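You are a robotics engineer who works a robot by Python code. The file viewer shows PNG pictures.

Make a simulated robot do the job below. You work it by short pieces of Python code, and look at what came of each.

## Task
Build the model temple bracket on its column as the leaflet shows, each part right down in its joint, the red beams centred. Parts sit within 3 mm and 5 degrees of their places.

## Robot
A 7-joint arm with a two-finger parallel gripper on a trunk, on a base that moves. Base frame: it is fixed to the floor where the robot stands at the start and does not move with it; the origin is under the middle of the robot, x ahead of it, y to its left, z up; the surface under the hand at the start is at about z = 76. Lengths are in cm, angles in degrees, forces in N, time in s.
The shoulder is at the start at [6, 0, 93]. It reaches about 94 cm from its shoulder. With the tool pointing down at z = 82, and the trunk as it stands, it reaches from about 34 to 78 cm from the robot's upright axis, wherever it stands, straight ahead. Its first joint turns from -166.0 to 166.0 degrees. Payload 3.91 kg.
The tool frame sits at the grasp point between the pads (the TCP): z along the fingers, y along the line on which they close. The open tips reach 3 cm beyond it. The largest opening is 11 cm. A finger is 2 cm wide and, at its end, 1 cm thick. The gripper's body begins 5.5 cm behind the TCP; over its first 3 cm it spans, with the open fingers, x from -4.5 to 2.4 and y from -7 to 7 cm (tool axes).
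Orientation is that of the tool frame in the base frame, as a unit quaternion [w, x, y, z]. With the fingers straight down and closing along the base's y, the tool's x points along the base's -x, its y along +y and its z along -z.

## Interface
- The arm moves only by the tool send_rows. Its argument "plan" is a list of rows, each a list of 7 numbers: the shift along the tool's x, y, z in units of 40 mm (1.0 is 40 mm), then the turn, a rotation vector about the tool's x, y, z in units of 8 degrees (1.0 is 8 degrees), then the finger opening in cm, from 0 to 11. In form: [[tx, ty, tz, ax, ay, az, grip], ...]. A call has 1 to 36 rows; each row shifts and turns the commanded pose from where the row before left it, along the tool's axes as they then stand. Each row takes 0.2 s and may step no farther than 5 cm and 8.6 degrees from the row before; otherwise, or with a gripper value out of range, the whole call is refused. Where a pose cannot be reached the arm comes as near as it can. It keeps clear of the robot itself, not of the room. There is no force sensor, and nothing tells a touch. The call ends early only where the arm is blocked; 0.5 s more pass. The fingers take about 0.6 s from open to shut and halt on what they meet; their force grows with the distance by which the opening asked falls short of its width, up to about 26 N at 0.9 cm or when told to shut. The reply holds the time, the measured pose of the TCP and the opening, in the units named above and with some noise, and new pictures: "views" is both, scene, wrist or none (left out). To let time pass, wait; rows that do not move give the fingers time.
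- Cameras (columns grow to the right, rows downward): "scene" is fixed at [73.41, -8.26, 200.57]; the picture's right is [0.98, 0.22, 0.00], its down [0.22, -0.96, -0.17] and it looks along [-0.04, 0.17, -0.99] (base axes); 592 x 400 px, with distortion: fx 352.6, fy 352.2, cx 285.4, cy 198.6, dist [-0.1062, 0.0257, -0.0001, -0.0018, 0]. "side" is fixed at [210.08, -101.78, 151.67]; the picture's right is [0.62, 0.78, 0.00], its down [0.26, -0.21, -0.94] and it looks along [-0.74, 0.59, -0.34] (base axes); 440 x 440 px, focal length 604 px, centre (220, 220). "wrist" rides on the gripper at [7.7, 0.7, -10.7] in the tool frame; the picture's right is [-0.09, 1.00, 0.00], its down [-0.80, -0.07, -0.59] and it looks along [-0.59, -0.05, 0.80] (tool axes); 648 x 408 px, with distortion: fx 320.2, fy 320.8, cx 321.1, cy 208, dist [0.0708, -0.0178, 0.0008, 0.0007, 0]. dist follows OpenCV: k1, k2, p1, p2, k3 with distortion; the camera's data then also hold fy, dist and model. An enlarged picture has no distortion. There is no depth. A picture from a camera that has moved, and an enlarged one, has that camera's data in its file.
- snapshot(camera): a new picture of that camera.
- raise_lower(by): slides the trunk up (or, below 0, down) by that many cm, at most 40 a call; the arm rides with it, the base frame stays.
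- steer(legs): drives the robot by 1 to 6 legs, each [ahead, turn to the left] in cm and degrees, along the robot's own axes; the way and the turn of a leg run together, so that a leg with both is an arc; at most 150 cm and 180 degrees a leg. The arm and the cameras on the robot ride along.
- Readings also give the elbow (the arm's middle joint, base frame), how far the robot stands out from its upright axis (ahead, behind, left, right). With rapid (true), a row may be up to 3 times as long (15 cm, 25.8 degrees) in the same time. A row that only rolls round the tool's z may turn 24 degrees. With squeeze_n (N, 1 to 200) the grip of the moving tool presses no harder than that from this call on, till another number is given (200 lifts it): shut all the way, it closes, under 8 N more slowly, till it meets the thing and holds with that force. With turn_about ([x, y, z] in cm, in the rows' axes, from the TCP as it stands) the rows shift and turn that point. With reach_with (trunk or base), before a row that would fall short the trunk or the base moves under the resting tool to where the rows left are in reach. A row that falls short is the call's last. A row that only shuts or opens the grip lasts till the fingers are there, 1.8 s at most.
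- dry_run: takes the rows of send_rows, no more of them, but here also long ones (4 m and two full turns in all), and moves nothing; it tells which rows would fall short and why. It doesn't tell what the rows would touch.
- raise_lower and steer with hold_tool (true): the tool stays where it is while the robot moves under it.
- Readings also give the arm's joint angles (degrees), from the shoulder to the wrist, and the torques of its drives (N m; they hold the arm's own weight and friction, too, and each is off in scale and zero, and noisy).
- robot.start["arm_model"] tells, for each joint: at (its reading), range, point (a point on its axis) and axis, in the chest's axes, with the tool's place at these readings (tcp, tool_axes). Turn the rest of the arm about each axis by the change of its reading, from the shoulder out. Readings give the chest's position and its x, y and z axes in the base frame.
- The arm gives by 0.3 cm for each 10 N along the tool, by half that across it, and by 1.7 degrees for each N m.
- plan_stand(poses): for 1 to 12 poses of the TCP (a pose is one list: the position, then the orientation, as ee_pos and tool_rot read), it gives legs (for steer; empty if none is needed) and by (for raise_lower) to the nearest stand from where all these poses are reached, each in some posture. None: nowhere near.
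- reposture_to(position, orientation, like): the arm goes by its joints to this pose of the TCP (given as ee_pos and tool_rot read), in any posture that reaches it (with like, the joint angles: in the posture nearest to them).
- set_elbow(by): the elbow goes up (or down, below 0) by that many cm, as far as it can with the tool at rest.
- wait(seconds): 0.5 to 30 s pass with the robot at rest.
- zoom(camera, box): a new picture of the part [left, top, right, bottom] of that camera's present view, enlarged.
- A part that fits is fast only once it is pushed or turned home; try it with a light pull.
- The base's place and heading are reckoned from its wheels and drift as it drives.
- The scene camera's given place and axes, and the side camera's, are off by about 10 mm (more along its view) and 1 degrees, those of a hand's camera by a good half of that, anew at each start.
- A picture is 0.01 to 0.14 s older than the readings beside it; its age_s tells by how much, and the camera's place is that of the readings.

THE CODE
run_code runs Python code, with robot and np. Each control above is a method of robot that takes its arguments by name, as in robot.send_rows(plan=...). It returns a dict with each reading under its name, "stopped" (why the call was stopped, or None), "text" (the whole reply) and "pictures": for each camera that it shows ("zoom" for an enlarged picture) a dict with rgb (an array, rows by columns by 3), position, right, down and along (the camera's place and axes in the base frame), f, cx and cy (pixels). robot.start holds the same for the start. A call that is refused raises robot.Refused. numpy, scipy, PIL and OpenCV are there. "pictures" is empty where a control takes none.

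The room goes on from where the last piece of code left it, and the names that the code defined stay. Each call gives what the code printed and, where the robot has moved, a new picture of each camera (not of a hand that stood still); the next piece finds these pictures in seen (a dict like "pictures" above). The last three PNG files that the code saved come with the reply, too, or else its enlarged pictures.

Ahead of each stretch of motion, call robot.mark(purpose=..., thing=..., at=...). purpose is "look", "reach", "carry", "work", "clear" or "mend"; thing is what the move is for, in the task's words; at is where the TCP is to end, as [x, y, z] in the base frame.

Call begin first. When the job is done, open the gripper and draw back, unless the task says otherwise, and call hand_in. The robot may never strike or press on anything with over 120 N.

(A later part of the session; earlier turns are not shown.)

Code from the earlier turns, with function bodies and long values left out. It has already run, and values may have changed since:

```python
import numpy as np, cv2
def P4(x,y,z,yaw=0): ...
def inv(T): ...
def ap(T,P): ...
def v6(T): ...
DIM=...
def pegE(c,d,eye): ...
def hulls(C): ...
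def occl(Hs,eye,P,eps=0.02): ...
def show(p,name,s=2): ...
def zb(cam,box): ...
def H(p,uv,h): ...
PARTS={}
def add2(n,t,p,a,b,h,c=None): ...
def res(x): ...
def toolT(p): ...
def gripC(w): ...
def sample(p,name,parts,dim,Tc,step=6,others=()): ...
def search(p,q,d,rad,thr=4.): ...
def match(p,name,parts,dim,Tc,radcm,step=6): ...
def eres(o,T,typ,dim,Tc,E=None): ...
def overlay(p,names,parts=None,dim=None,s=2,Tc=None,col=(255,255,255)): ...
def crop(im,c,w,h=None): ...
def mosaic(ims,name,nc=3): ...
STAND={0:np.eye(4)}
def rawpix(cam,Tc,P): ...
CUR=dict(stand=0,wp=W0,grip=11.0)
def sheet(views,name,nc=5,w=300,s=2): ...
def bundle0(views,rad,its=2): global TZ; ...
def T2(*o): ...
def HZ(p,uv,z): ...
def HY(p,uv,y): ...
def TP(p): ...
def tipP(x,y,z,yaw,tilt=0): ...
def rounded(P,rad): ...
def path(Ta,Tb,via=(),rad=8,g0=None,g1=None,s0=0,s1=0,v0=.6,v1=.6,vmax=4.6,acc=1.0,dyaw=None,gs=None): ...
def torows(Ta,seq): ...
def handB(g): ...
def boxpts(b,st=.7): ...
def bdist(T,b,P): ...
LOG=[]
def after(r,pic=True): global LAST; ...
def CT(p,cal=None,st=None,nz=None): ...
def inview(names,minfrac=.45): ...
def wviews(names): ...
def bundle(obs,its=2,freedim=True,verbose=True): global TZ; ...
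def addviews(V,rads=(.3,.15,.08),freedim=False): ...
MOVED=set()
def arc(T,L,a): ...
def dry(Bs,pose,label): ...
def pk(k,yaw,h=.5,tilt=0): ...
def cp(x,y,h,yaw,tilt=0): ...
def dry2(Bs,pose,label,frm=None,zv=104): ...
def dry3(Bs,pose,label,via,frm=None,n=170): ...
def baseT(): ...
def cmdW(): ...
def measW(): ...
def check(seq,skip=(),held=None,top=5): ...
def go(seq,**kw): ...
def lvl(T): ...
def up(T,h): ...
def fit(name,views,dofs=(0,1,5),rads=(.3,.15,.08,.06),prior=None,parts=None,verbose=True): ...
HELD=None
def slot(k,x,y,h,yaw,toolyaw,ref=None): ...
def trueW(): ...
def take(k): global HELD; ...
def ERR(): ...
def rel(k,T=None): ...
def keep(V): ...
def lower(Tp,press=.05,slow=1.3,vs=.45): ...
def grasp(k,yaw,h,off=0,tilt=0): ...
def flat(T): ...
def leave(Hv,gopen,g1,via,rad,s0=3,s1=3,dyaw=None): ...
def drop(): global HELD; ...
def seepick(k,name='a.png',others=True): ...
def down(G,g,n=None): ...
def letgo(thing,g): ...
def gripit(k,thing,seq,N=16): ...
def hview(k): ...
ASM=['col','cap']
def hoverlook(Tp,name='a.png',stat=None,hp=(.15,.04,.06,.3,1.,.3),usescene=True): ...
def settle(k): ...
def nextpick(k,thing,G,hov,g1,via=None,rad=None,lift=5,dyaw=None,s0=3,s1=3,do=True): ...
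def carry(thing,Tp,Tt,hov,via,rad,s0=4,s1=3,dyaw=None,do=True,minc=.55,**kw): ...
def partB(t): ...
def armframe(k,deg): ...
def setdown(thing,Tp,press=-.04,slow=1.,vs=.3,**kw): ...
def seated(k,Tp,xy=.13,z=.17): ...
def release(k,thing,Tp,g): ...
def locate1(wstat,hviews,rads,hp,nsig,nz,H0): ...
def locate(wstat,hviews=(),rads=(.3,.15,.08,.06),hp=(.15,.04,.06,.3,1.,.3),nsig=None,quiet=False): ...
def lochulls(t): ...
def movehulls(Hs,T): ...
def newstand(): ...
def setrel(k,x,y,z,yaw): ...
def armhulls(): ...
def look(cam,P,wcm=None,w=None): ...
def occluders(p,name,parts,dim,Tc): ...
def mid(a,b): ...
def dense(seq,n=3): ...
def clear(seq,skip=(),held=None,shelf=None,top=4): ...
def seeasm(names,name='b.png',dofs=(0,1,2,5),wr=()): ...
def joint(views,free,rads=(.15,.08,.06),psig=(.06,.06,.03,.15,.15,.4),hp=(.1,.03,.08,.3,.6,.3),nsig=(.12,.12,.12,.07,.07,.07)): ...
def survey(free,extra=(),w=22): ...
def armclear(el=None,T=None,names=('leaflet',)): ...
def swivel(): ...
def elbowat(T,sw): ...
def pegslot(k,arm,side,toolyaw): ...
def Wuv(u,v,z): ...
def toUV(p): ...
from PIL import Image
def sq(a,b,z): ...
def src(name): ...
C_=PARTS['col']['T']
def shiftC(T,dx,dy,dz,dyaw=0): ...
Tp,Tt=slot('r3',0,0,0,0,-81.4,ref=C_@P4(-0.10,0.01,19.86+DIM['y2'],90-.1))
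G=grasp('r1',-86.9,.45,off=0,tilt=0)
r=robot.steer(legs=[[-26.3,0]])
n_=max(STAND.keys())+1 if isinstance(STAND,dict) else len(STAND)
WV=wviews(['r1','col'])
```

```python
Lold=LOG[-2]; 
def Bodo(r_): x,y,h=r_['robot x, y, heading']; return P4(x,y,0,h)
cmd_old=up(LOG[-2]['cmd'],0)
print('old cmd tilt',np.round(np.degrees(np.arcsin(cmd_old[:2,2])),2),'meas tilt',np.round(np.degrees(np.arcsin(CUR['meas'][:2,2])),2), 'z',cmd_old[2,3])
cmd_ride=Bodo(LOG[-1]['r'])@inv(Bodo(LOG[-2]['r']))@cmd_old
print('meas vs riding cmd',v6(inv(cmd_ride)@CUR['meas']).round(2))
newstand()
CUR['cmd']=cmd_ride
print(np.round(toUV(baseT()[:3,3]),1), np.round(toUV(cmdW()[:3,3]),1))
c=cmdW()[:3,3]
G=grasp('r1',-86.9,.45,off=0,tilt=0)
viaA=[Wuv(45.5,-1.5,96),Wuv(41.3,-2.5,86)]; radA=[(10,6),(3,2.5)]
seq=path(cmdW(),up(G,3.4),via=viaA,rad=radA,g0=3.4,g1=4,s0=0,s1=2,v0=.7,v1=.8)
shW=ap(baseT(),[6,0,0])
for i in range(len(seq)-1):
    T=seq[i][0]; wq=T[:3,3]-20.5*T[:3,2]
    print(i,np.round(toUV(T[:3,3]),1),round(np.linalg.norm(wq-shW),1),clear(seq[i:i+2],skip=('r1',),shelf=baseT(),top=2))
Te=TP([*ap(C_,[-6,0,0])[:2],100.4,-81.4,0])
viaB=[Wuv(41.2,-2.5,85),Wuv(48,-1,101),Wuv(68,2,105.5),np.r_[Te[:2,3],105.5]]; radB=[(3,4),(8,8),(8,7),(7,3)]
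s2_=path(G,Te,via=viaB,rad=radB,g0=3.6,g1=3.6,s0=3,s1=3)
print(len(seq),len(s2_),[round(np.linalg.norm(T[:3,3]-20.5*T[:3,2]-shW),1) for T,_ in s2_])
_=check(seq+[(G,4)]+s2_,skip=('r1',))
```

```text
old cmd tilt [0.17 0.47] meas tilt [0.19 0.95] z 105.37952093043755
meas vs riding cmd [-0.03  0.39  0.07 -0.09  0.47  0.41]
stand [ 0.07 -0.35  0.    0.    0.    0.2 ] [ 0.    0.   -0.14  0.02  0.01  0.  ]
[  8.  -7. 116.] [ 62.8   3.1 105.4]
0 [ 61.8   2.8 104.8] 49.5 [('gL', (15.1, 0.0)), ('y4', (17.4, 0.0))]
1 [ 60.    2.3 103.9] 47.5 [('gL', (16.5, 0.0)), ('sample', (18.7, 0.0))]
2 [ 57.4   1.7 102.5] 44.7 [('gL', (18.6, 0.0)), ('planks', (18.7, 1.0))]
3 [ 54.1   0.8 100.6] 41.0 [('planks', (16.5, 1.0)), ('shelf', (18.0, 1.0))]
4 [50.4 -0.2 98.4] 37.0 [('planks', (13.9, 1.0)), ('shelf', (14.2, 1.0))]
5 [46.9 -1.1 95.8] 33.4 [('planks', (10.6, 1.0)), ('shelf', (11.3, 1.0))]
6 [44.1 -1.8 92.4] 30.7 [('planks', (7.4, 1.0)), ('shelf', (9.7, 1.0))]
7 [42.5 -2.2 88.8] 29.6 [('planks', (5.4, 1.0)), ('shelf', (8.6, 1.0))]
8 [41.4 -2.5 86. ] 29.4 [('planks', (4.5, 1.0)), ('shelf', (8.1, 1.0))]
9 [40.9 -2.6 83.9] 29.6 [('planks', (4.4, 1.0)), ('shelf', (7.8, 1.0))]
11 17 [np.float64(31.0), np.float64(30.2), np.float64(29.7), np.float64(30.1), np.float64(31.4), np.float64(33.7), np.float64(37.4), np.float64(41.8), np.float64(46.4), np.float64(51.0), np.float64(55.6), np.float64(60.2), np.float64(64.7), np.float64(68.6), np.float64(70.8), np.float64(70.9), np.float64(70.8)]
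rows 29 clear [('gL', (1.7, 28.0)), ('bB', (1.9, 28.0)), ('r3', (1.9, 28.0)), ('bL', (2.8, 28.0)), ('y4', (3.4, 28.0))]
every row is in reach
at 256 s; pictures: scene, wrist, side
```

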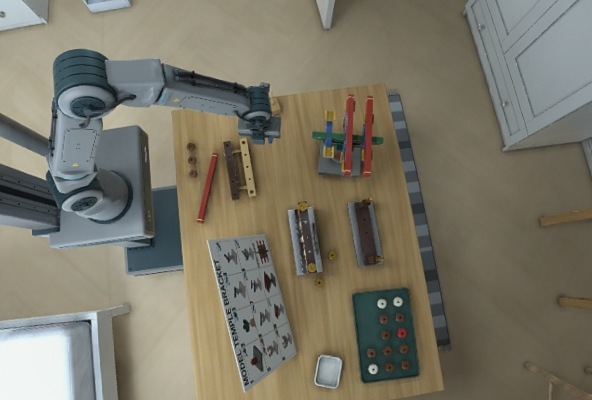

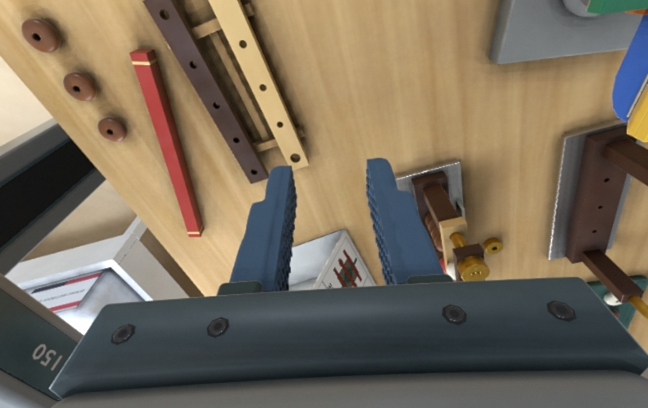

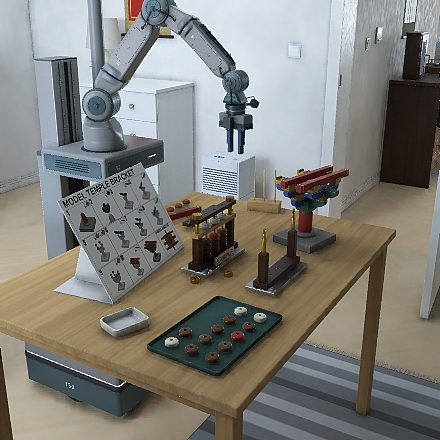

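```python
pw=nextpick('r1','last red beam',G,3.4,4.0,via=viaA,rad=radA,s0=0,s1=2,do=True)
print(swivel(), v6(PARTS['r1']['T']))
_=seeasm(['r3','r2','y1','y4','bB'])
```

```text
end clearance [('planks', (3.7, 0.0)), ('shelf', (7.9, 0.0)), ('leaflet', (15.2, 0.0))]
rows 9 clear [('r1', (2.1, 8.0)), ('planks', (4.4, 8.0)), ('shelf', (7.8, 8.0)), ('leaflet', (15.2, 7.7)), ('gL', (18.6, 0.0))]
every row is in reach
t 258.8 stopped None ee [39.0, 12.43, 82.79] grip 3.95 q [-1.9, 49.1, 7.1, 144.2, 21.8, -14.3, 93.7] chest [10.08, -3.4, 116.02]
meas-cmd (tool axes) [ 0.07  0.45 -0.04 -0.27  0.42  0.26] tq [-0.4, -16.0, -0.23, 1.21, -0.17, 0.06, 0.01]
hand [-0.   -0.12  0.04  0.01 -0.   -0.12] seat [0. 0. 0. 0. 0. 0.] scores [38, 38]
r1/wr:50/50:0.006
r1 moved [ 0.   -0.    0.    0.    0.   -0.03] sd [2.   0.01 0.06] res [0.009] n [50]
-5.874963936267071 [ 38.87  12.19  75.91   0.     0.   -86.94]
r3 moved [ 0.01  0.01  0.    0.    0.   -0.04] sd [0.02 0.01 0.01 0.05] res [0.011, 0.032] n [138, 120]
    r3 on column [ -0.08   0.05  21.15   0.     0.   -89.97]
r2 moved [-0.   -0.01 -0.    0.    0.    0.04] sd [0.02 0.01 0.01 0.05] res [0.018, 0.032] n [117, 121]
    r2 on column [  5.9    0.07  21.13  -0.    -0.   -90.15]
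y1 moved [ 0.   -0.   -0.01  0.    0.    0.23] sd [0.01 0.01 0.01 0.36] res [0.02, 0.028] n [50, 68]
    y1 on column [ -6.1    6.14  19.86   0.     0.   -89.67]
y4 moved [-0.    0.   -0.    0.    0.   -0.07] sd [0.01 0.01 0.01 0.34] res [0.02, 0.016] n [62, 67]
    y4 on column [ -6.02  -5.89  19.86  -0.    -0.   -90.09]
bB moved [-0.04  0.01 -0.01  0.    0.   -0.28] sd [0.02 0.01 0.02 0.11] res [0.005, 0.008] n [7, 44]
    bB on column [ -6.04   0.14  17.24   0.     0.   -89.99]
at 259 s; pictures: scene, wrist, side, a.png, b.png
```

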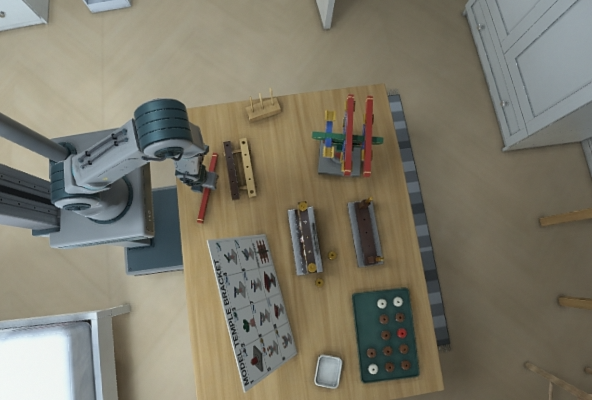

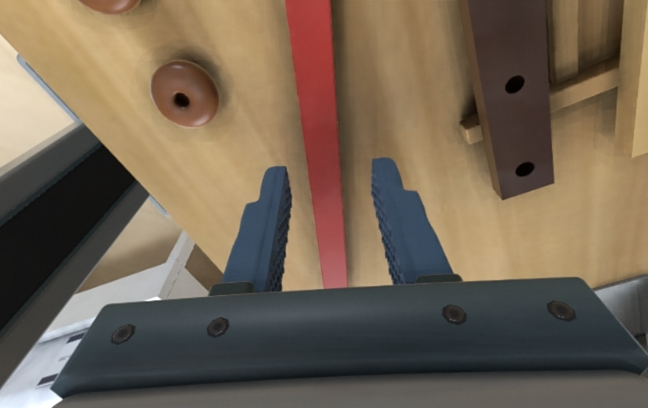

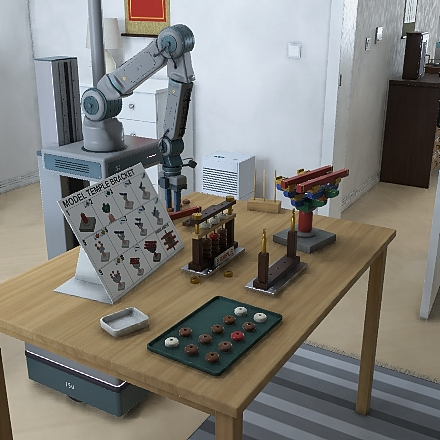

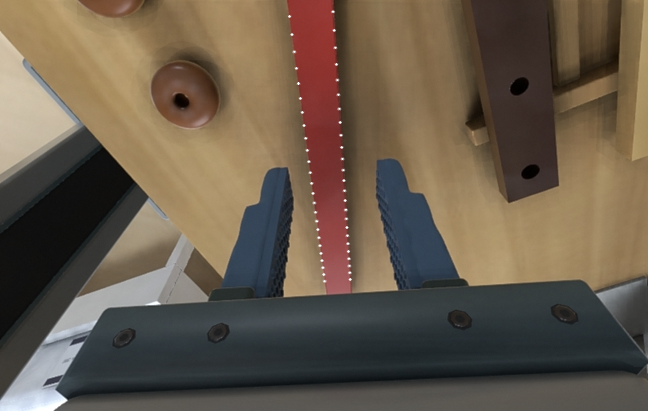

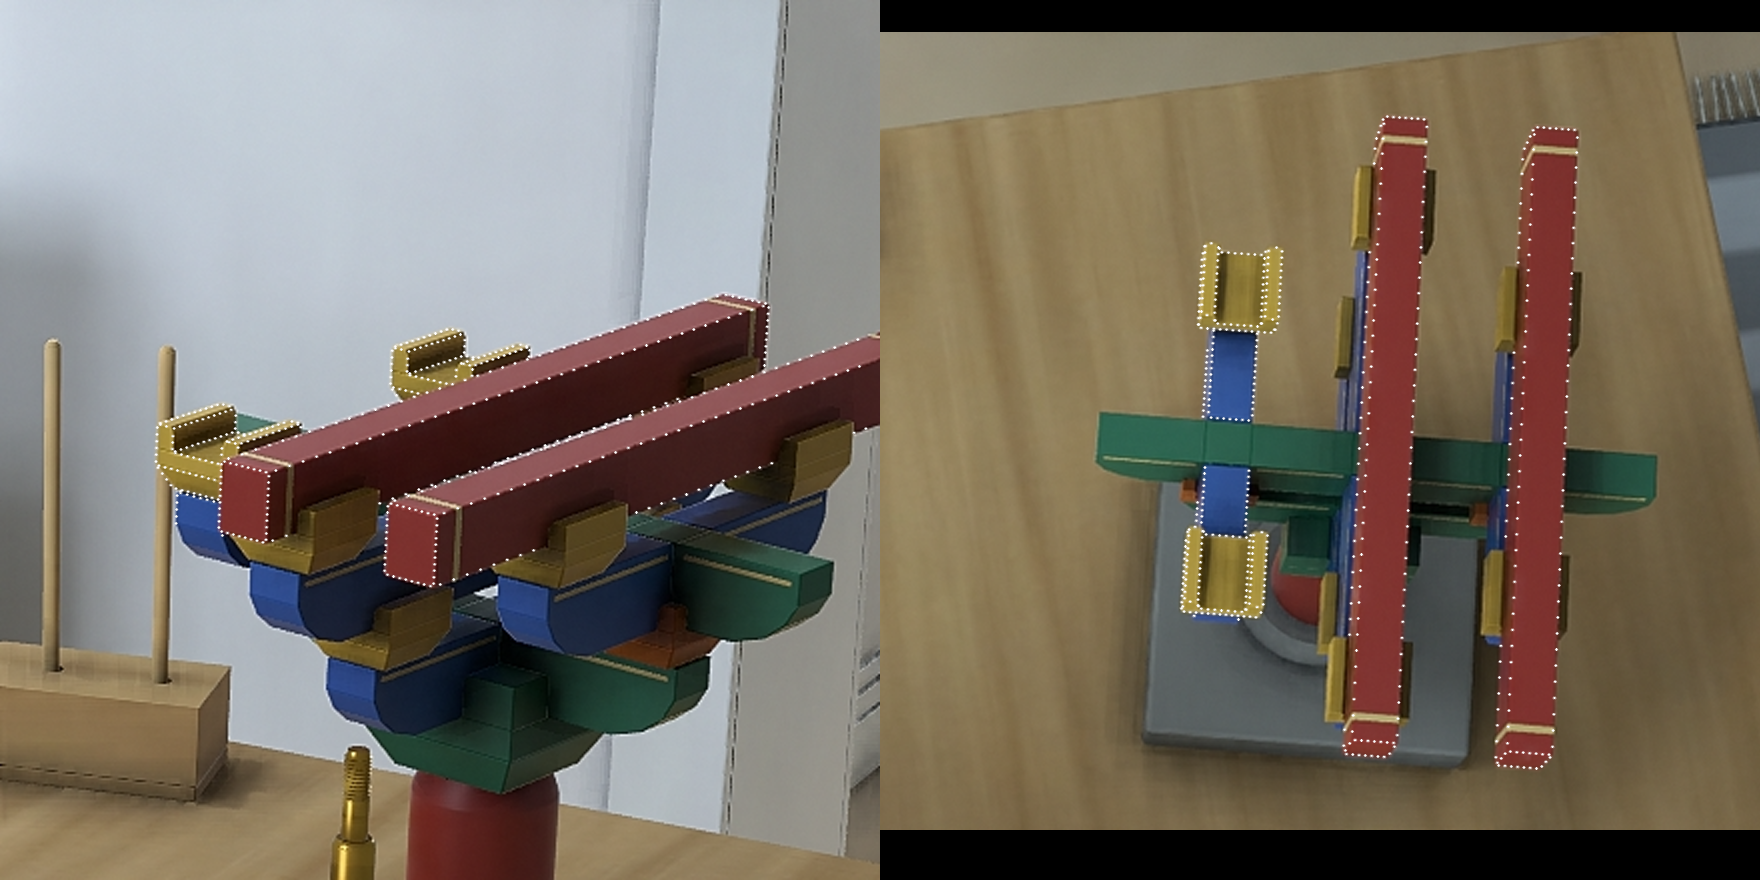

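```python
src('down'); src('slot')
CUR['cmd']=CUR['cmd']@P4(0,.28,0,0)
G=grasp('r1',-86.9,.45,off=0,tilt=0)
s1_=down(G,3.6); print(v6(inv(G)@s1_[-1][0]).round(2), v6(inv(G)@trueW()).round(2), v6(inv(G)@cmdW()).round(2))
_=gripit('r1','last red beam',s1_,N=20)
Tp,Tt=slot('r1',0,0,0,0,-81.4,ref=C_@P4(-6.05,0.02,19.86+DIM['y2'],90+.3))
print('slot in column frame',v6(inv(C_)@Tp), v6(Tt))
viaB=[Wuv(41.0,-2.5,85),Wuv(48,-1,101),Wuv(68,2,106),np.r_[Tt[:2,3],106]]
seq=path(cmdW(),up(Tt,1.6),via=viaB,rad=radB,g0=0,g1=0,s0=4,s1=3,v0=.8,v1=.7)
for i in range(len(seq)-1):
    T=seq[i][0]
    print(i,np.round(toUV(T[:3,3]),1),clear(seq[i:i+2],skip=('r1',),held=HELD,shelf=baseT(),top=2))
_=carry('last red beam',Tp,Tt,1.6,viaB,radB,do=False)
```

```text
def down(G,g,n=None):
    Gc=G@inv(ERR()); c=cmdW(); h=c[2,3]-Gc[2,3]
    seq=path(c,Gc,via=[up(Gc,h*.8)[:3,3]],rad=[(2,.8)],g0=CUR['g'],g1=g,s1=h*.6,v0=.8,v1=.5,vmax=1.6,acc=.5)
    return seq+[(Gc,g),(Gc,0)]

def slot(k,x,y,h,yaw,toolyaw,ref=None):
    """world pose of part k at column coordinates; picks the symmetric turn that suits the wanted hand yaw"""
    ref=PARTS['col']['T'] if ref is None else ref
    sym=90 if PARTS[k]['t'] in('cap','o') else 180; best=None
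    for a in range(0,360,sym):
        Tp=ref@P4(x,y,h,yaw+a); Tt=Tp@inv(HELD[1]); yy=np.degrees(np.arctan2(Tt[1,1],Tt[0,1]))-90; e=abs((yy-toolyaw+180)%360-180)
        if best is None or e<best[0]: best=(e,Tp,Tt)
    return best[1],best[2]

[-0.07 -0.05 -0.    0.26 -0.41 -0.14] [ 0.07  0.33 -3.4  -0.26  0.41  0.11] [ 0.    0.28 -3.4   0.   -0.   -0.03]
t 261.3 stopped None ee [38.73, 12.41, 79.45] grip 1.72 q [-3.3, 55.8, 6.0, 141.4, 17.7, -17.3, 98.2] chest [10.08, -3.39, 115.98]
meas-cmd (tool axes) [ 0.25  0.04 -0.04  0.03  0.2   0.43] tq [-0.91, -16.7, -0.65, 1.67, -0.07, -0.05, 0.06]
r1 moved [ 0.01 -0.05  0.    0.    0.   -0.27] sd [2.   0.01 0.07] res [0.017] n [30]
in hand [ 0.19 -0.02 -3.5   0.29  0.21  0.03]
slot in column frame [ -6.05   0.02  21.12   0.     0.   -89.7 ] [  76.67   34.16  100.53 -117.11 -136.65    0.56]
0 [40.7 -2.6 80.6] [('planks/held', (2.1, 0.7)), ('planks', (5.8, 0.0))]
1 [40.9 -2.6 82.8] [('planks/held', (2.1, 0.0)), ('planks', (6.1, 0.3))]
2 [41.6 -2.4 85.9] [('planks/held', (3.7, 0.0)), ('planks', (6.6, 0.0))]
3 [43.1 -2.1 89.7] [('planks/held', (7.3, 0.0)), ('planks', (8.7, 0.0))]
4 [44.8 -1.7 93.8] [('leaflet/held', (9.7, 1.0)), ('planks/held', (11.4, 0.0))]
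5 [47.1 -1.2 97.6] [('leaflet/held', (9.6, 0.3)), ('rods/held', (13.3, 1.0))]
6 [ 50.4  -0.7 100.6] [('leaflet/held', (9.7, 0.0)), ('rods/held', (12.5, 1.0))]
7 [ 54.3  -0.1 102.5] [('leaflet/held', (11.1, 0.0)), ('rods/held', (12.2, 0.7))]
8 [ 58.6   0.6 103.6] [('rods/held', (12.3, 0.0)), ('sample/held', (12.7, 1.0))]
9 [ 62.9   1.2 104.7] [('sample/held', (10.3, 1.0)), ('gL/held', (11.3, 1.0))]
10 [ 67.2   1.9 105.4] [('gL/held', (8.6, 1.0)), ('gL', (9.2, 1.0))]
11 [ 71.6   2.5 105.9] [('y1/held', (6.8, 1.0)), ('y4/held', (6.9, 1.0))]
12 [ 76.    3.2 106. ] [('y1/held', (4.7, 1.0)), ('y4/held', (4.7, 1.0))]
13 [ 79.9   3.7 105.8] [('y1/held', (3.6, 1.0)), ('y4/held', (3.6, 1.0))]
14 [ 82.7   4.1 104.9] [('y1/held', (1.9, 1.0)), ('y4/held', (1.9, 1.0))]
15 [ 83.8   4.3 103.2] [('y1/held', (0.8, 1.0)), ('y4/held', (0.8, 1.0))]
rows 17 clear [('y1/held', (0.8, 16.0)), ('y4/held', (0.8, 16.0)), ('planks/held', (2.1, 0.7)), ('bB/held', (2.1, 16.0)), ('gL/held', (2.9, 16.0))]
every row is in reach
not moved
at 261 s; pictures: scene, wrist, side, 1120_zoom.png
```

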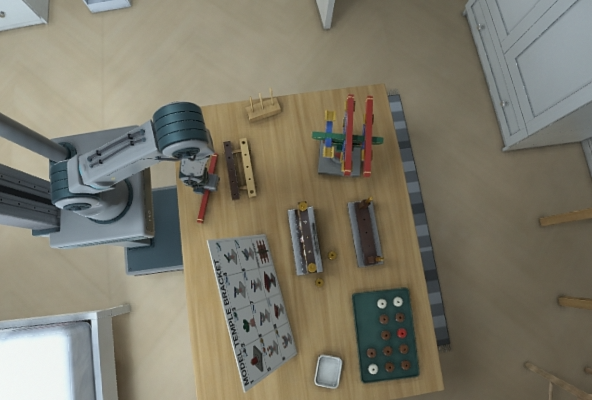

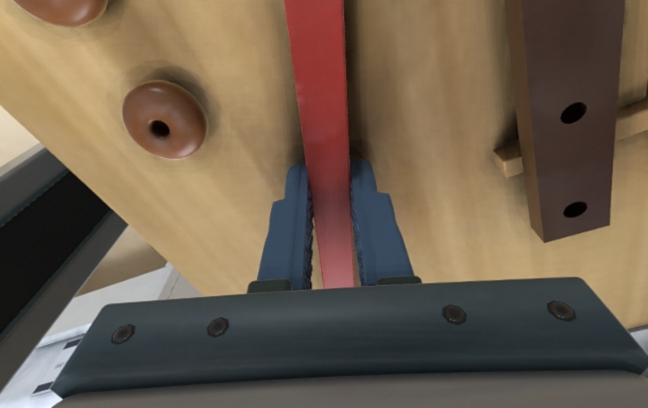

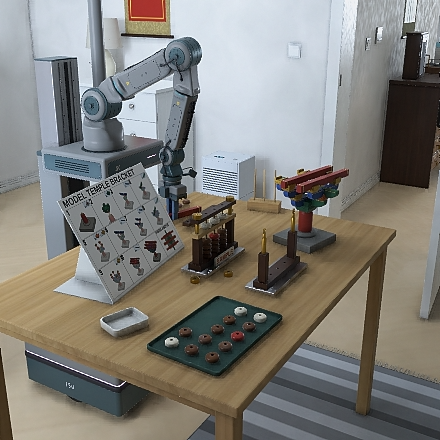

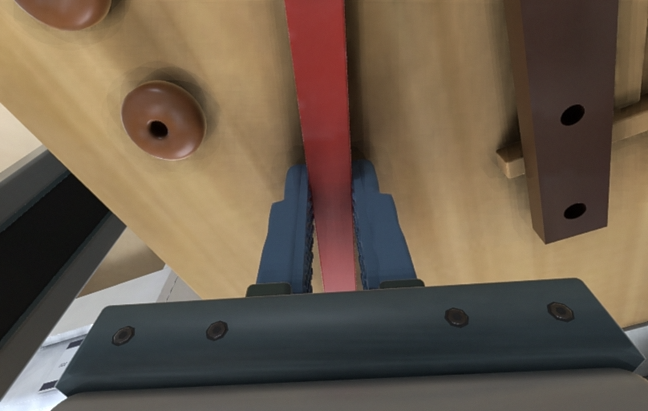

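```python
_=carry('last red beam',Tp,Tt,1.6,viaB,radB,hp=(.5,.04,.15,.3,1.5,.3))
```

```text
rows 17 clear [('y1/held', (0.8, 16.0)), ('y4/held', (0.8, 16.0)), ('planks/held', (2.1, 0.7)), ('bB/held', (2.1, 16.0)), ('gL/held', (2.9, 16.0))]
every row is in reach
t 265.2 stopped None ee [76.81, 33.95, 102.01] grip 1.72 q [-14.7, 64.9, -17.1, 42.9, 16.4, 74.0, 105.4] chest [10.08, -3.39, 115.98]
meas-cmd (tool axes) [-0.14  0.09 -0.08 -0.24  0.58  0.34] tq [-0.59, -27.28, -3.08, -6.39, -0.13, -0.14, 0.0]
hand [-0.06 -0.04  0.2  -0.07  0.02  0.06] seat [ 0.01  0.03 -0.05  0.15  0.12 -0.03] scores [184, 182]
r2/wr:50/50:0.029 y8/wr:189/197:0.020 r3/wr:61/63:0.018 gL/wr:61/61:0.028 r1/wr:30/30:0.023 r1/si:131/131:0.009 r1/sc:58/60:0.040
r1 vs slot [ 0.16  0.09  1.52  0.17  0.72 -0.37]  on column [-5.95 -0.14 22.64]
at 265 s; pictures: scene, wrist, side, a.png
```

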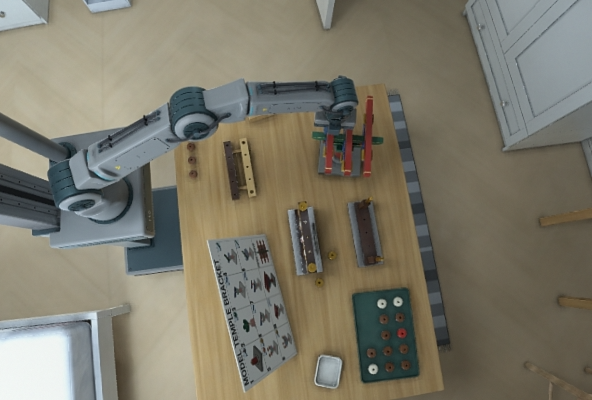

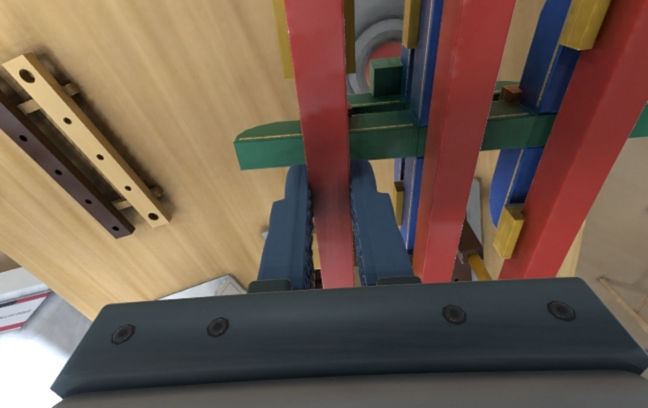

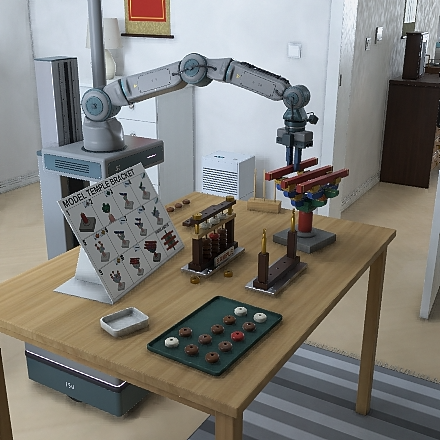

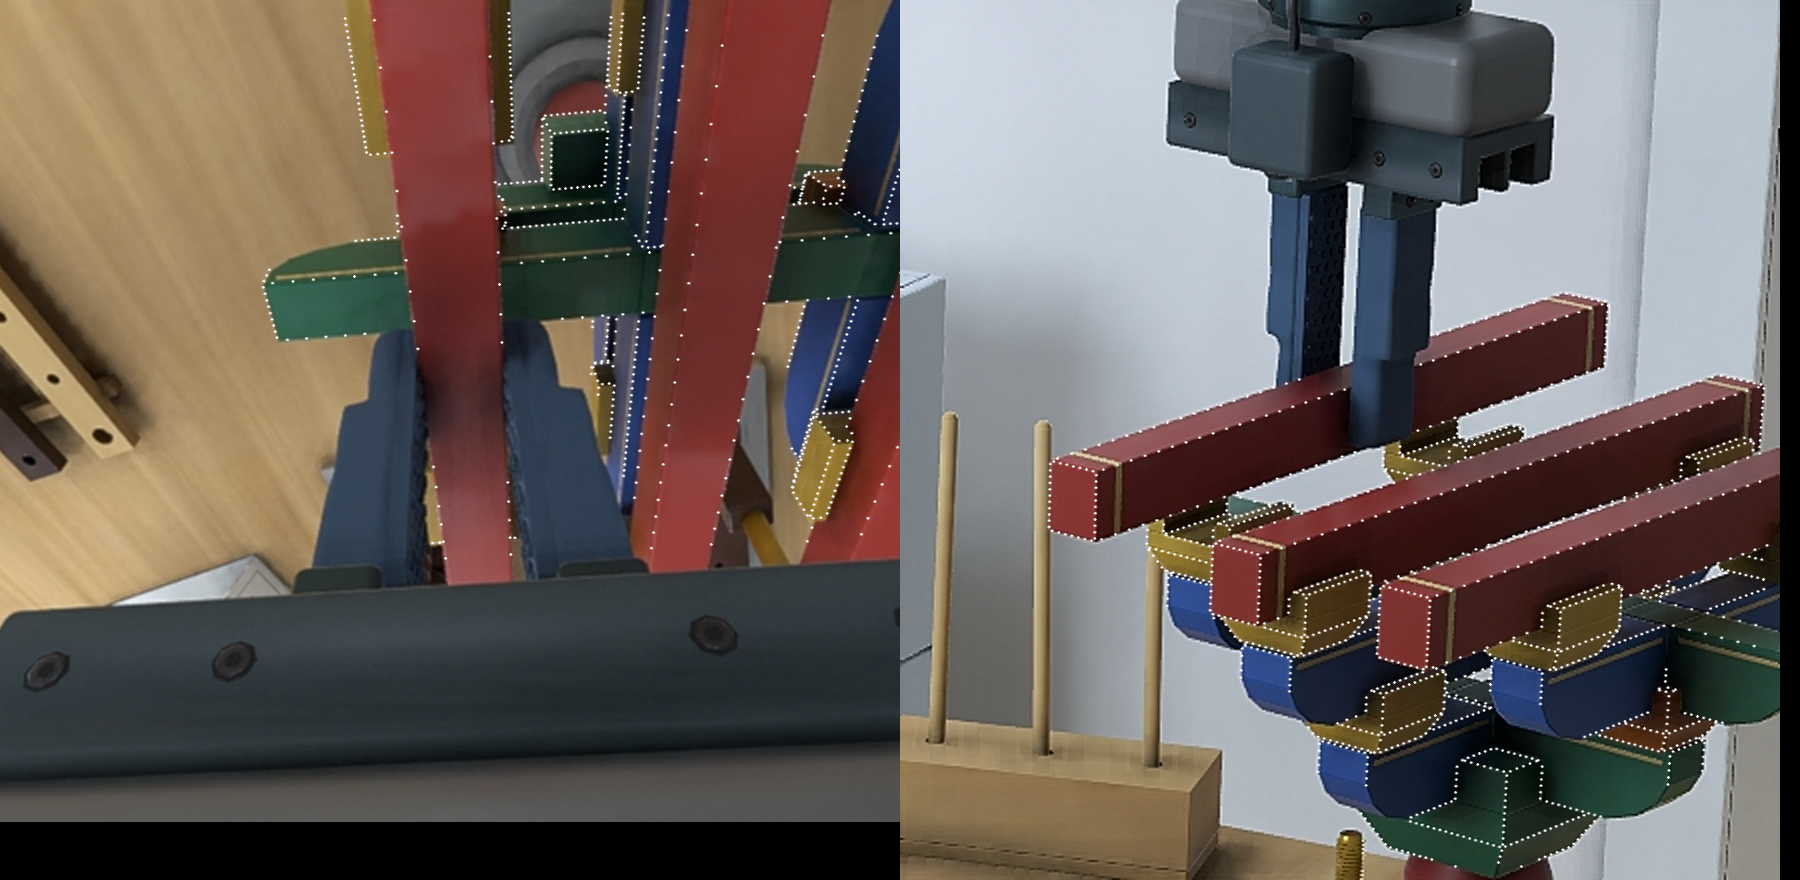

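```python
Tn=Tp@inv(PARTS['r1']['T'])@cmdW()
print(v6(inv(cmdW())@Tn))
robot.mark(purpose='carry',thing='last red beam',at=Tn[:3,3].tolist())
_=go([(up(Tn,1.3),0),(up(Tn,1.05),0),(up(Tn,.85),0)])
_=hoverlook(Tp,hp=(.3,.04,.15,.3,1.5,.3))
```

```text
[ 0.21 -0.08  1.53  0.17 -0.72 -0.37]
t 266.1 stopped None ee [76.62, 34.11, 101.47] grip 1.72 q [-15.0, 66.2, -17.3, 41.3, 15.8, 75.0, 105.7] chest [10.1, -3.37, 115.98]
meas-cmd (tool axes) [-0.03  0.1   0.05  0.07  0.37  0.26] tq [0.21, -26.75, -3.02, -6.96, -0.14, 0.0, -0.01]
hand [-0.03 -0.03 -0.04 -0.21  0.01 -0.04] seat [-0.06  0.01  0.01  0.1  -0.09 -0.03] scores [282, 282]
y1/wr:87/88:0.008 y3/wr:127/128:0.021 y5/wr:97/97:0.008 y8/wr:192/192:0.016 r3/wr:62/64:0.019 gL/wr:61/61:0.038 r1/wr:31/31:0.027 r1/si:128/128:0.010 r1/sc:59/62:0.036
r1 vs slot [-0.07  0.02  0.96 -0.28 -0.32  0.2 ]  on column [-6.03  0.09 22.07]
at 266 s; pictures: scene, wrist, side, a.png
```

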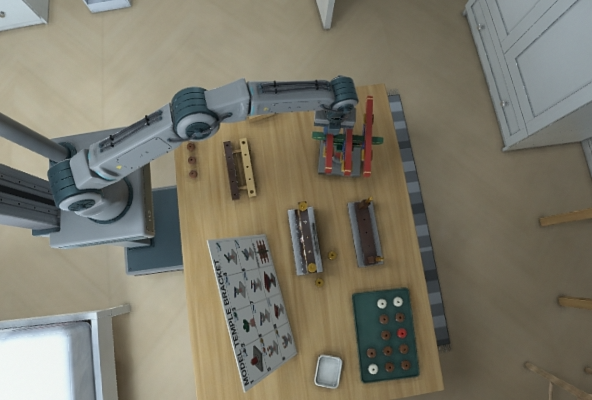

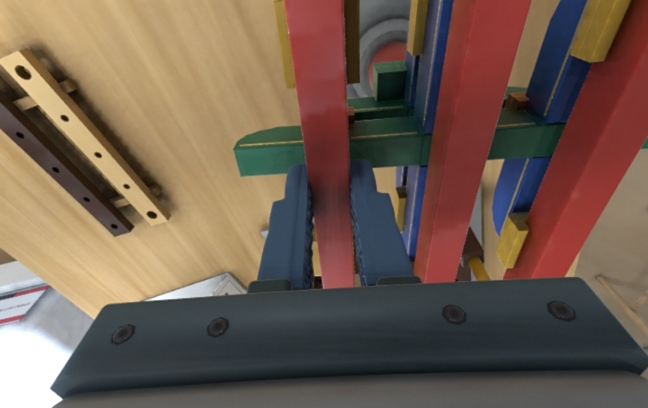

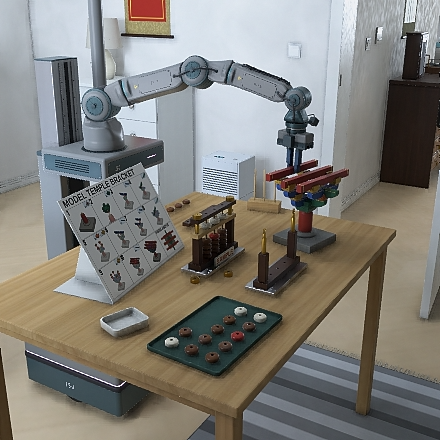

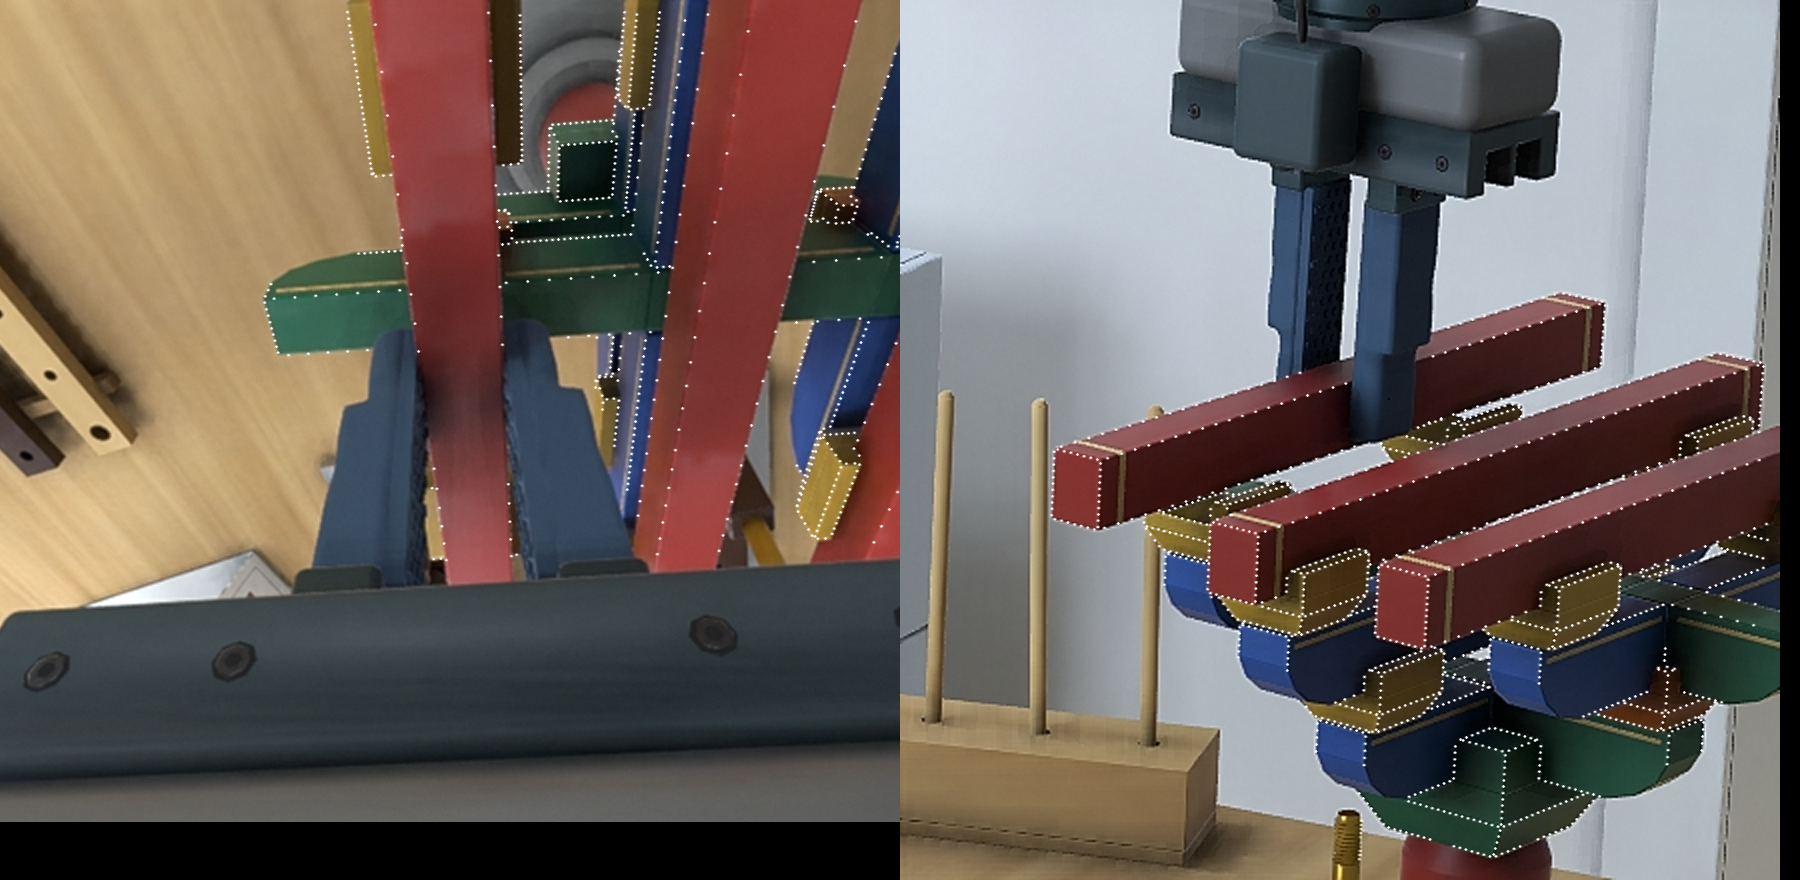

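```python
_=setdown('last red beam',Tp,.0,hp=(.3,.04,.15,.3,1.5,.3))
```

```text
t 267.1 stopped None ee [76.64, 34.09, 100.5] grip 1.72 q [-15.0, 66.0, -17.2, 43.2, 16.2, 72.7, 105.6] chest [10.08, -3.39, 115.98]
meas-cmd (tool axes) [-0.2   0.29 -0.08 -0.1   0.48  0.51] tq [-0.64, -26.64, -3.03, -5.85, -0.11, -0.06, -0.02]
hand [ 0.06 -0.18  0.02 -0.22  0.13 -0.15] seat [ 0.03 -0.02  0.05  0.07 -0.06  0.11] scores [262, 261]
y1/wr:124/124:0.014 y3/wr:120/120:0.030 y5/wr:96/96:0.012 y8/wr:161/173:0.017 r3/wr:59/59:0.018 gL/wr:60/60:0.038 r1/wr:30/30:0.034 r1/si:103/103:0.007 r1/sc:57/57:0.033
r1 vs slot [ 0.03  0.03  0.02  0.12  0.18 -0.24]  on column [-6.02 -0.01 21.13]
at 267 s; pictures: scene, wrist, side, a.png
```

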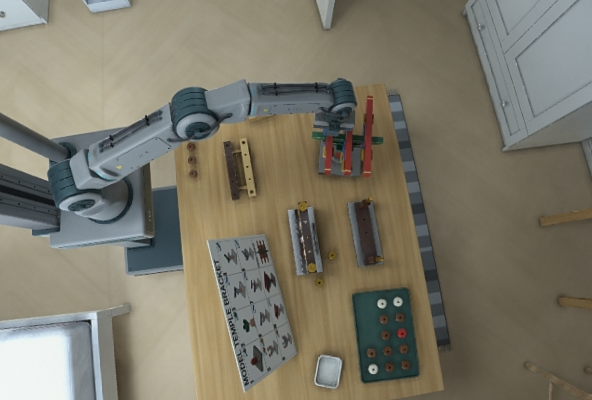

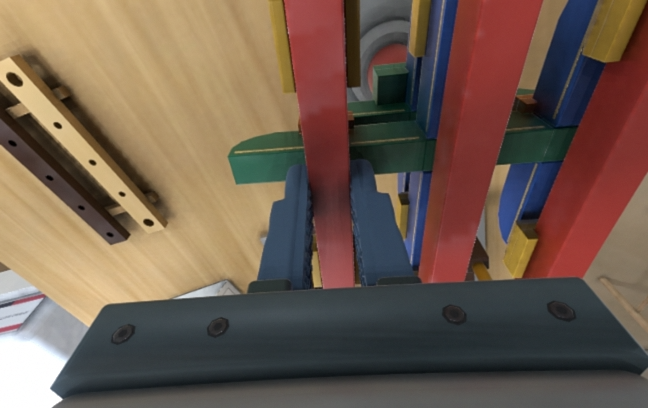

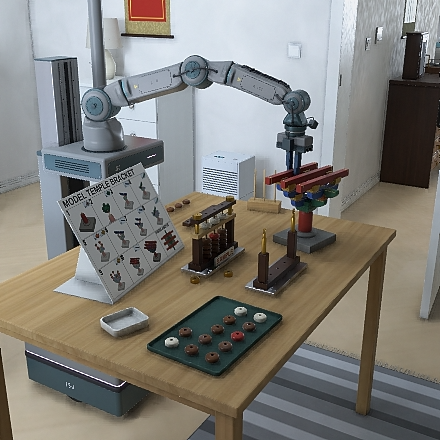

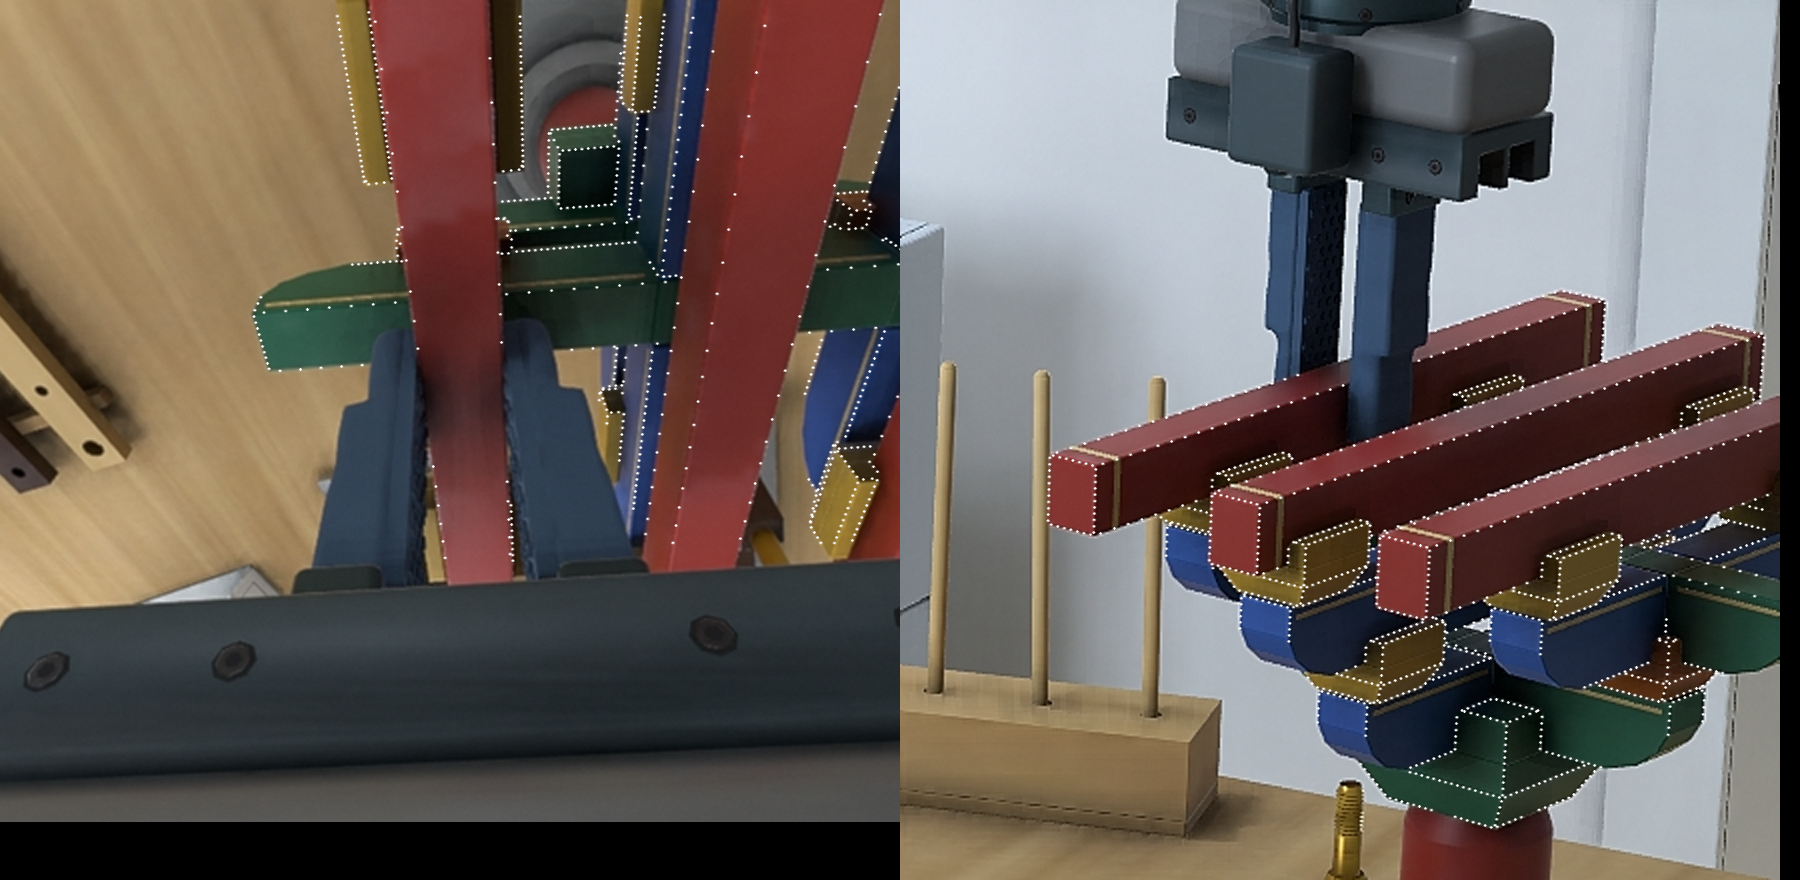

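```python
_=release('r1','last red beam',Tp,3.3)
print(ASM, HELD is None)
if HELD is None:
    c=cmdW()[:3,3]
    Te=TP([*Wuv(62,1,0)[:2],110,-81.4,0])
    seq=path(cmdW(),Te,via=[c+[0,0,6.5]],rad=[(2.5,6)],g0=3.3,g1=3.3,s0=3,s1=0,v0=.7,v1=.8)
    n0=next(i for i,(T,g) in enumerate(seq) if T[2,3]>105)
    seq=[(T,3.3 if i<=n0 else min(8,3.3+(i-n0)*1.2)) for i,(T,g) in enumerate(seq)]
    print([(np.round(toUV(T[:3,3]),1).tolist(),round(g,1)) for T,g in seq])
    if check(seq[2:]) and 'every' in robot.dry_run(plan=torows(cmdW(),seq))['text']:
        robot.mark(purpose='clear',thing='temple bracket',at=Te[:3,3].tolist()); _=go(seq)
```

```text
t 267.6 stopped None ee [76.65, 34.11, 100.48] grip 3.36 q [-15.1, 66.0, -17.2, 43.2, 16.2, 72.6, 105.7] chest [10.09, -3.38, 115.97]
meas-cmd (tool axes) [-0.18  0.3  -0.05 -0.1   0.46  0.5 ] tq [-0.08, -26.37, -3.1, -6.25, -0.15, -0.07, -0.01]
['col', 'cap', 'bA', 'gS', 'o1', 'o2', 'y5', 'y6', 'bL', 'bB', 'bC', 'gL', 'y8', 'y7', 'y4', 'y3', 'y2', 'y1', 'r2', 'r3', 'r1'] True
[([83.7, 4.4, 101.6], 3.3), ([83.7, 4.4, 103.5], 3.3), ([83.0, 4.3, 106.1], 3.3), ([79.7, 3.8, 107.5], 4.5), ([75.5, 3.1, 108.1], 5.7), ([71.4, 2.5, 108.7], 6.9), ([67.8, 1.9, 109.2], 8), ([65.0, 1.5, 109.6], 8), ([63.1, 1.2, 109.8], 8), ([62.0, 1.0, 110.0], 8)]
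rows 8 clear [('r1', (3.9, 0.0)), ('r3', (5.1, 0.0)), ('y4', (6.3, 0.0)), ('y1', (6.4, 0.0)), ('gL', (7.3, 0.0))]
every row is in reach
t 270.1 stopped None ee [57.43, 23.35, 109.88] grip 7.93 q [-25.9, 24.7, -20.9, 105.2, 11.1, 51.8, 102.6] chest [10.08, -3.39, 115.97]
meas-cmd (tool axes) [ 0.01  0.17 -0.04 -0.32  0.34  0.25] tq [0.15, -16.14, -2.49, -5.96, -0.06, 0.03, 0.05]
at 270 s; pictures: scene, wrist, side
```

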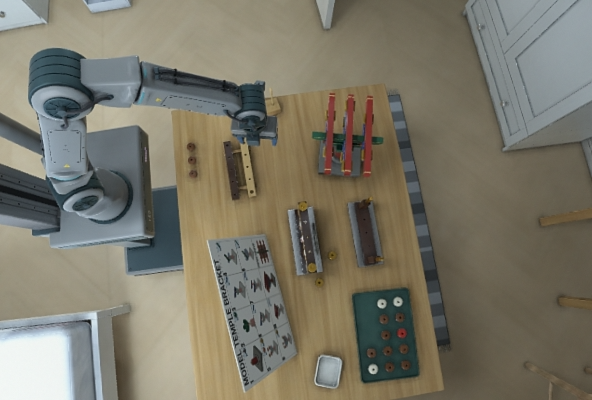

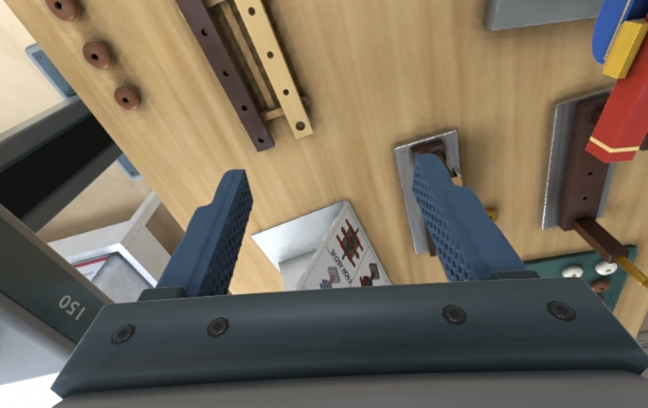

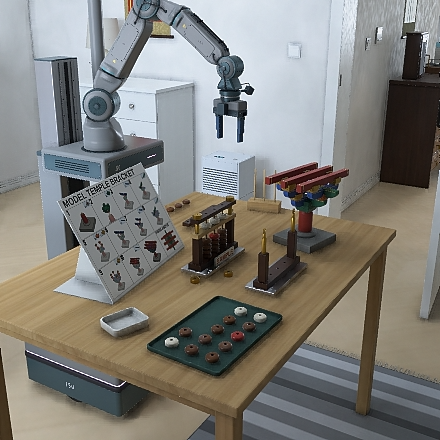

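```python
import io,contextlib
allp=[n for n in ASM if n!='col']
with contextlib.redirect_stdout(io.StringIO()):
    _=seeasm(['r1','r2','r3','y1','y2','y3','y4','y7','y8','bL','bB','bC','gL'],name='a.png')
    _=seeasm(['cap','bA','gS','o1','o2','y5','y6'],name='b.png')
for k in allp:
    d=rel(k); nom=np.array([min((-6,0,6),key=lambda a:abs(a-d[0])),min((-10,-6,0,6,10),key=lambda a:abs(a-d[1]))])
    print(k,np.round(d[:3],2),'xy err %.2f'%np.hypot(*(d[:2]-nom)),'yaw err %.1f'%((d[5]+45)%90-45))
s0_=robot.start['pictures']; 
now={cam:robot.snapshot(camera=cam)['pictures'][cam]['rgb'] for cam in ('scene','side')}
import cv2
A=np.hstack([cv2.resize(np.array(s0_['scene']['rgb'])[70:400,150:470],None,fx=2.7,fy=2.7,interpolation=cv2.INTER_CUBIC),cv2.resize(np.array(now['scene'])[70:400,150:470],None,fx=2.7,fy=2.7,interpolation=cv2.INTER_CUBIC)])
Image.fromarray(A.astype(np.uint8)).save('c.png')
```

```text
cap [-0.03  0.03 11.  ] xy err 0.04 yaw err -0.4
bA [-0.04  0.09 13.38] xy err 0.09 yaw err -0.4
gS [-0.06  0.05 13.34] xy err 0.08 yaw err -0.4
o1 [-6.06  0.13 15.97] xy err 0.14 yaw err -0.3
o2 [ 5.91  0.02 15.96] xy err 0.09 yaw err -0.5
y5 [ 0.01  6.06 15.94] xy err 0.06 yaw err -0.2
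y6 [-0.05 -6.   15.99] xy err 0.06 yaw err -0.0
bL [-0.07  0.07 17.23] xy err 0.10 yaw err -0.2
bB [-6.05  0.13 17.22] xy err 0.14 yaw err 0.1
bC [ 5.92  0.08 17.23] xy err 0.11 yaw err -0.3
gL [-0.04  0.02 17.26] xy err 0.04 yaw err -0.2
y8 [ 5.85 -5.88 19.85] xy err 0.19 yaw err 0.1
y7 [-0.12 -9.94 19.87] xy err 0.14 yaw err 0.0
y4 [-6.05 -5.9  19.88] xy err 0.11 yaw err 0.0
y3 [ 5.92  6.04 19.86] xy err 0.09 yaw err 0.1
y2 [-0.09  9.98 19.89] xy err 0.09 yaw err 0.6
y1 [-6.07  6.12 19.87] xy err 0.14 yaw err 0.4
r2 [ 5.89  0.07 21.15] xy err 0.13 yaw err -0.2
r3 [-0.08  0.03 21.16] xy err 0.08 yaw err -0.0
r1 [-6.02 -0.01 21.13] xy err 0.02 yaw err 0.1
at 270 s; pictures: a.png, b.png, c.png
```

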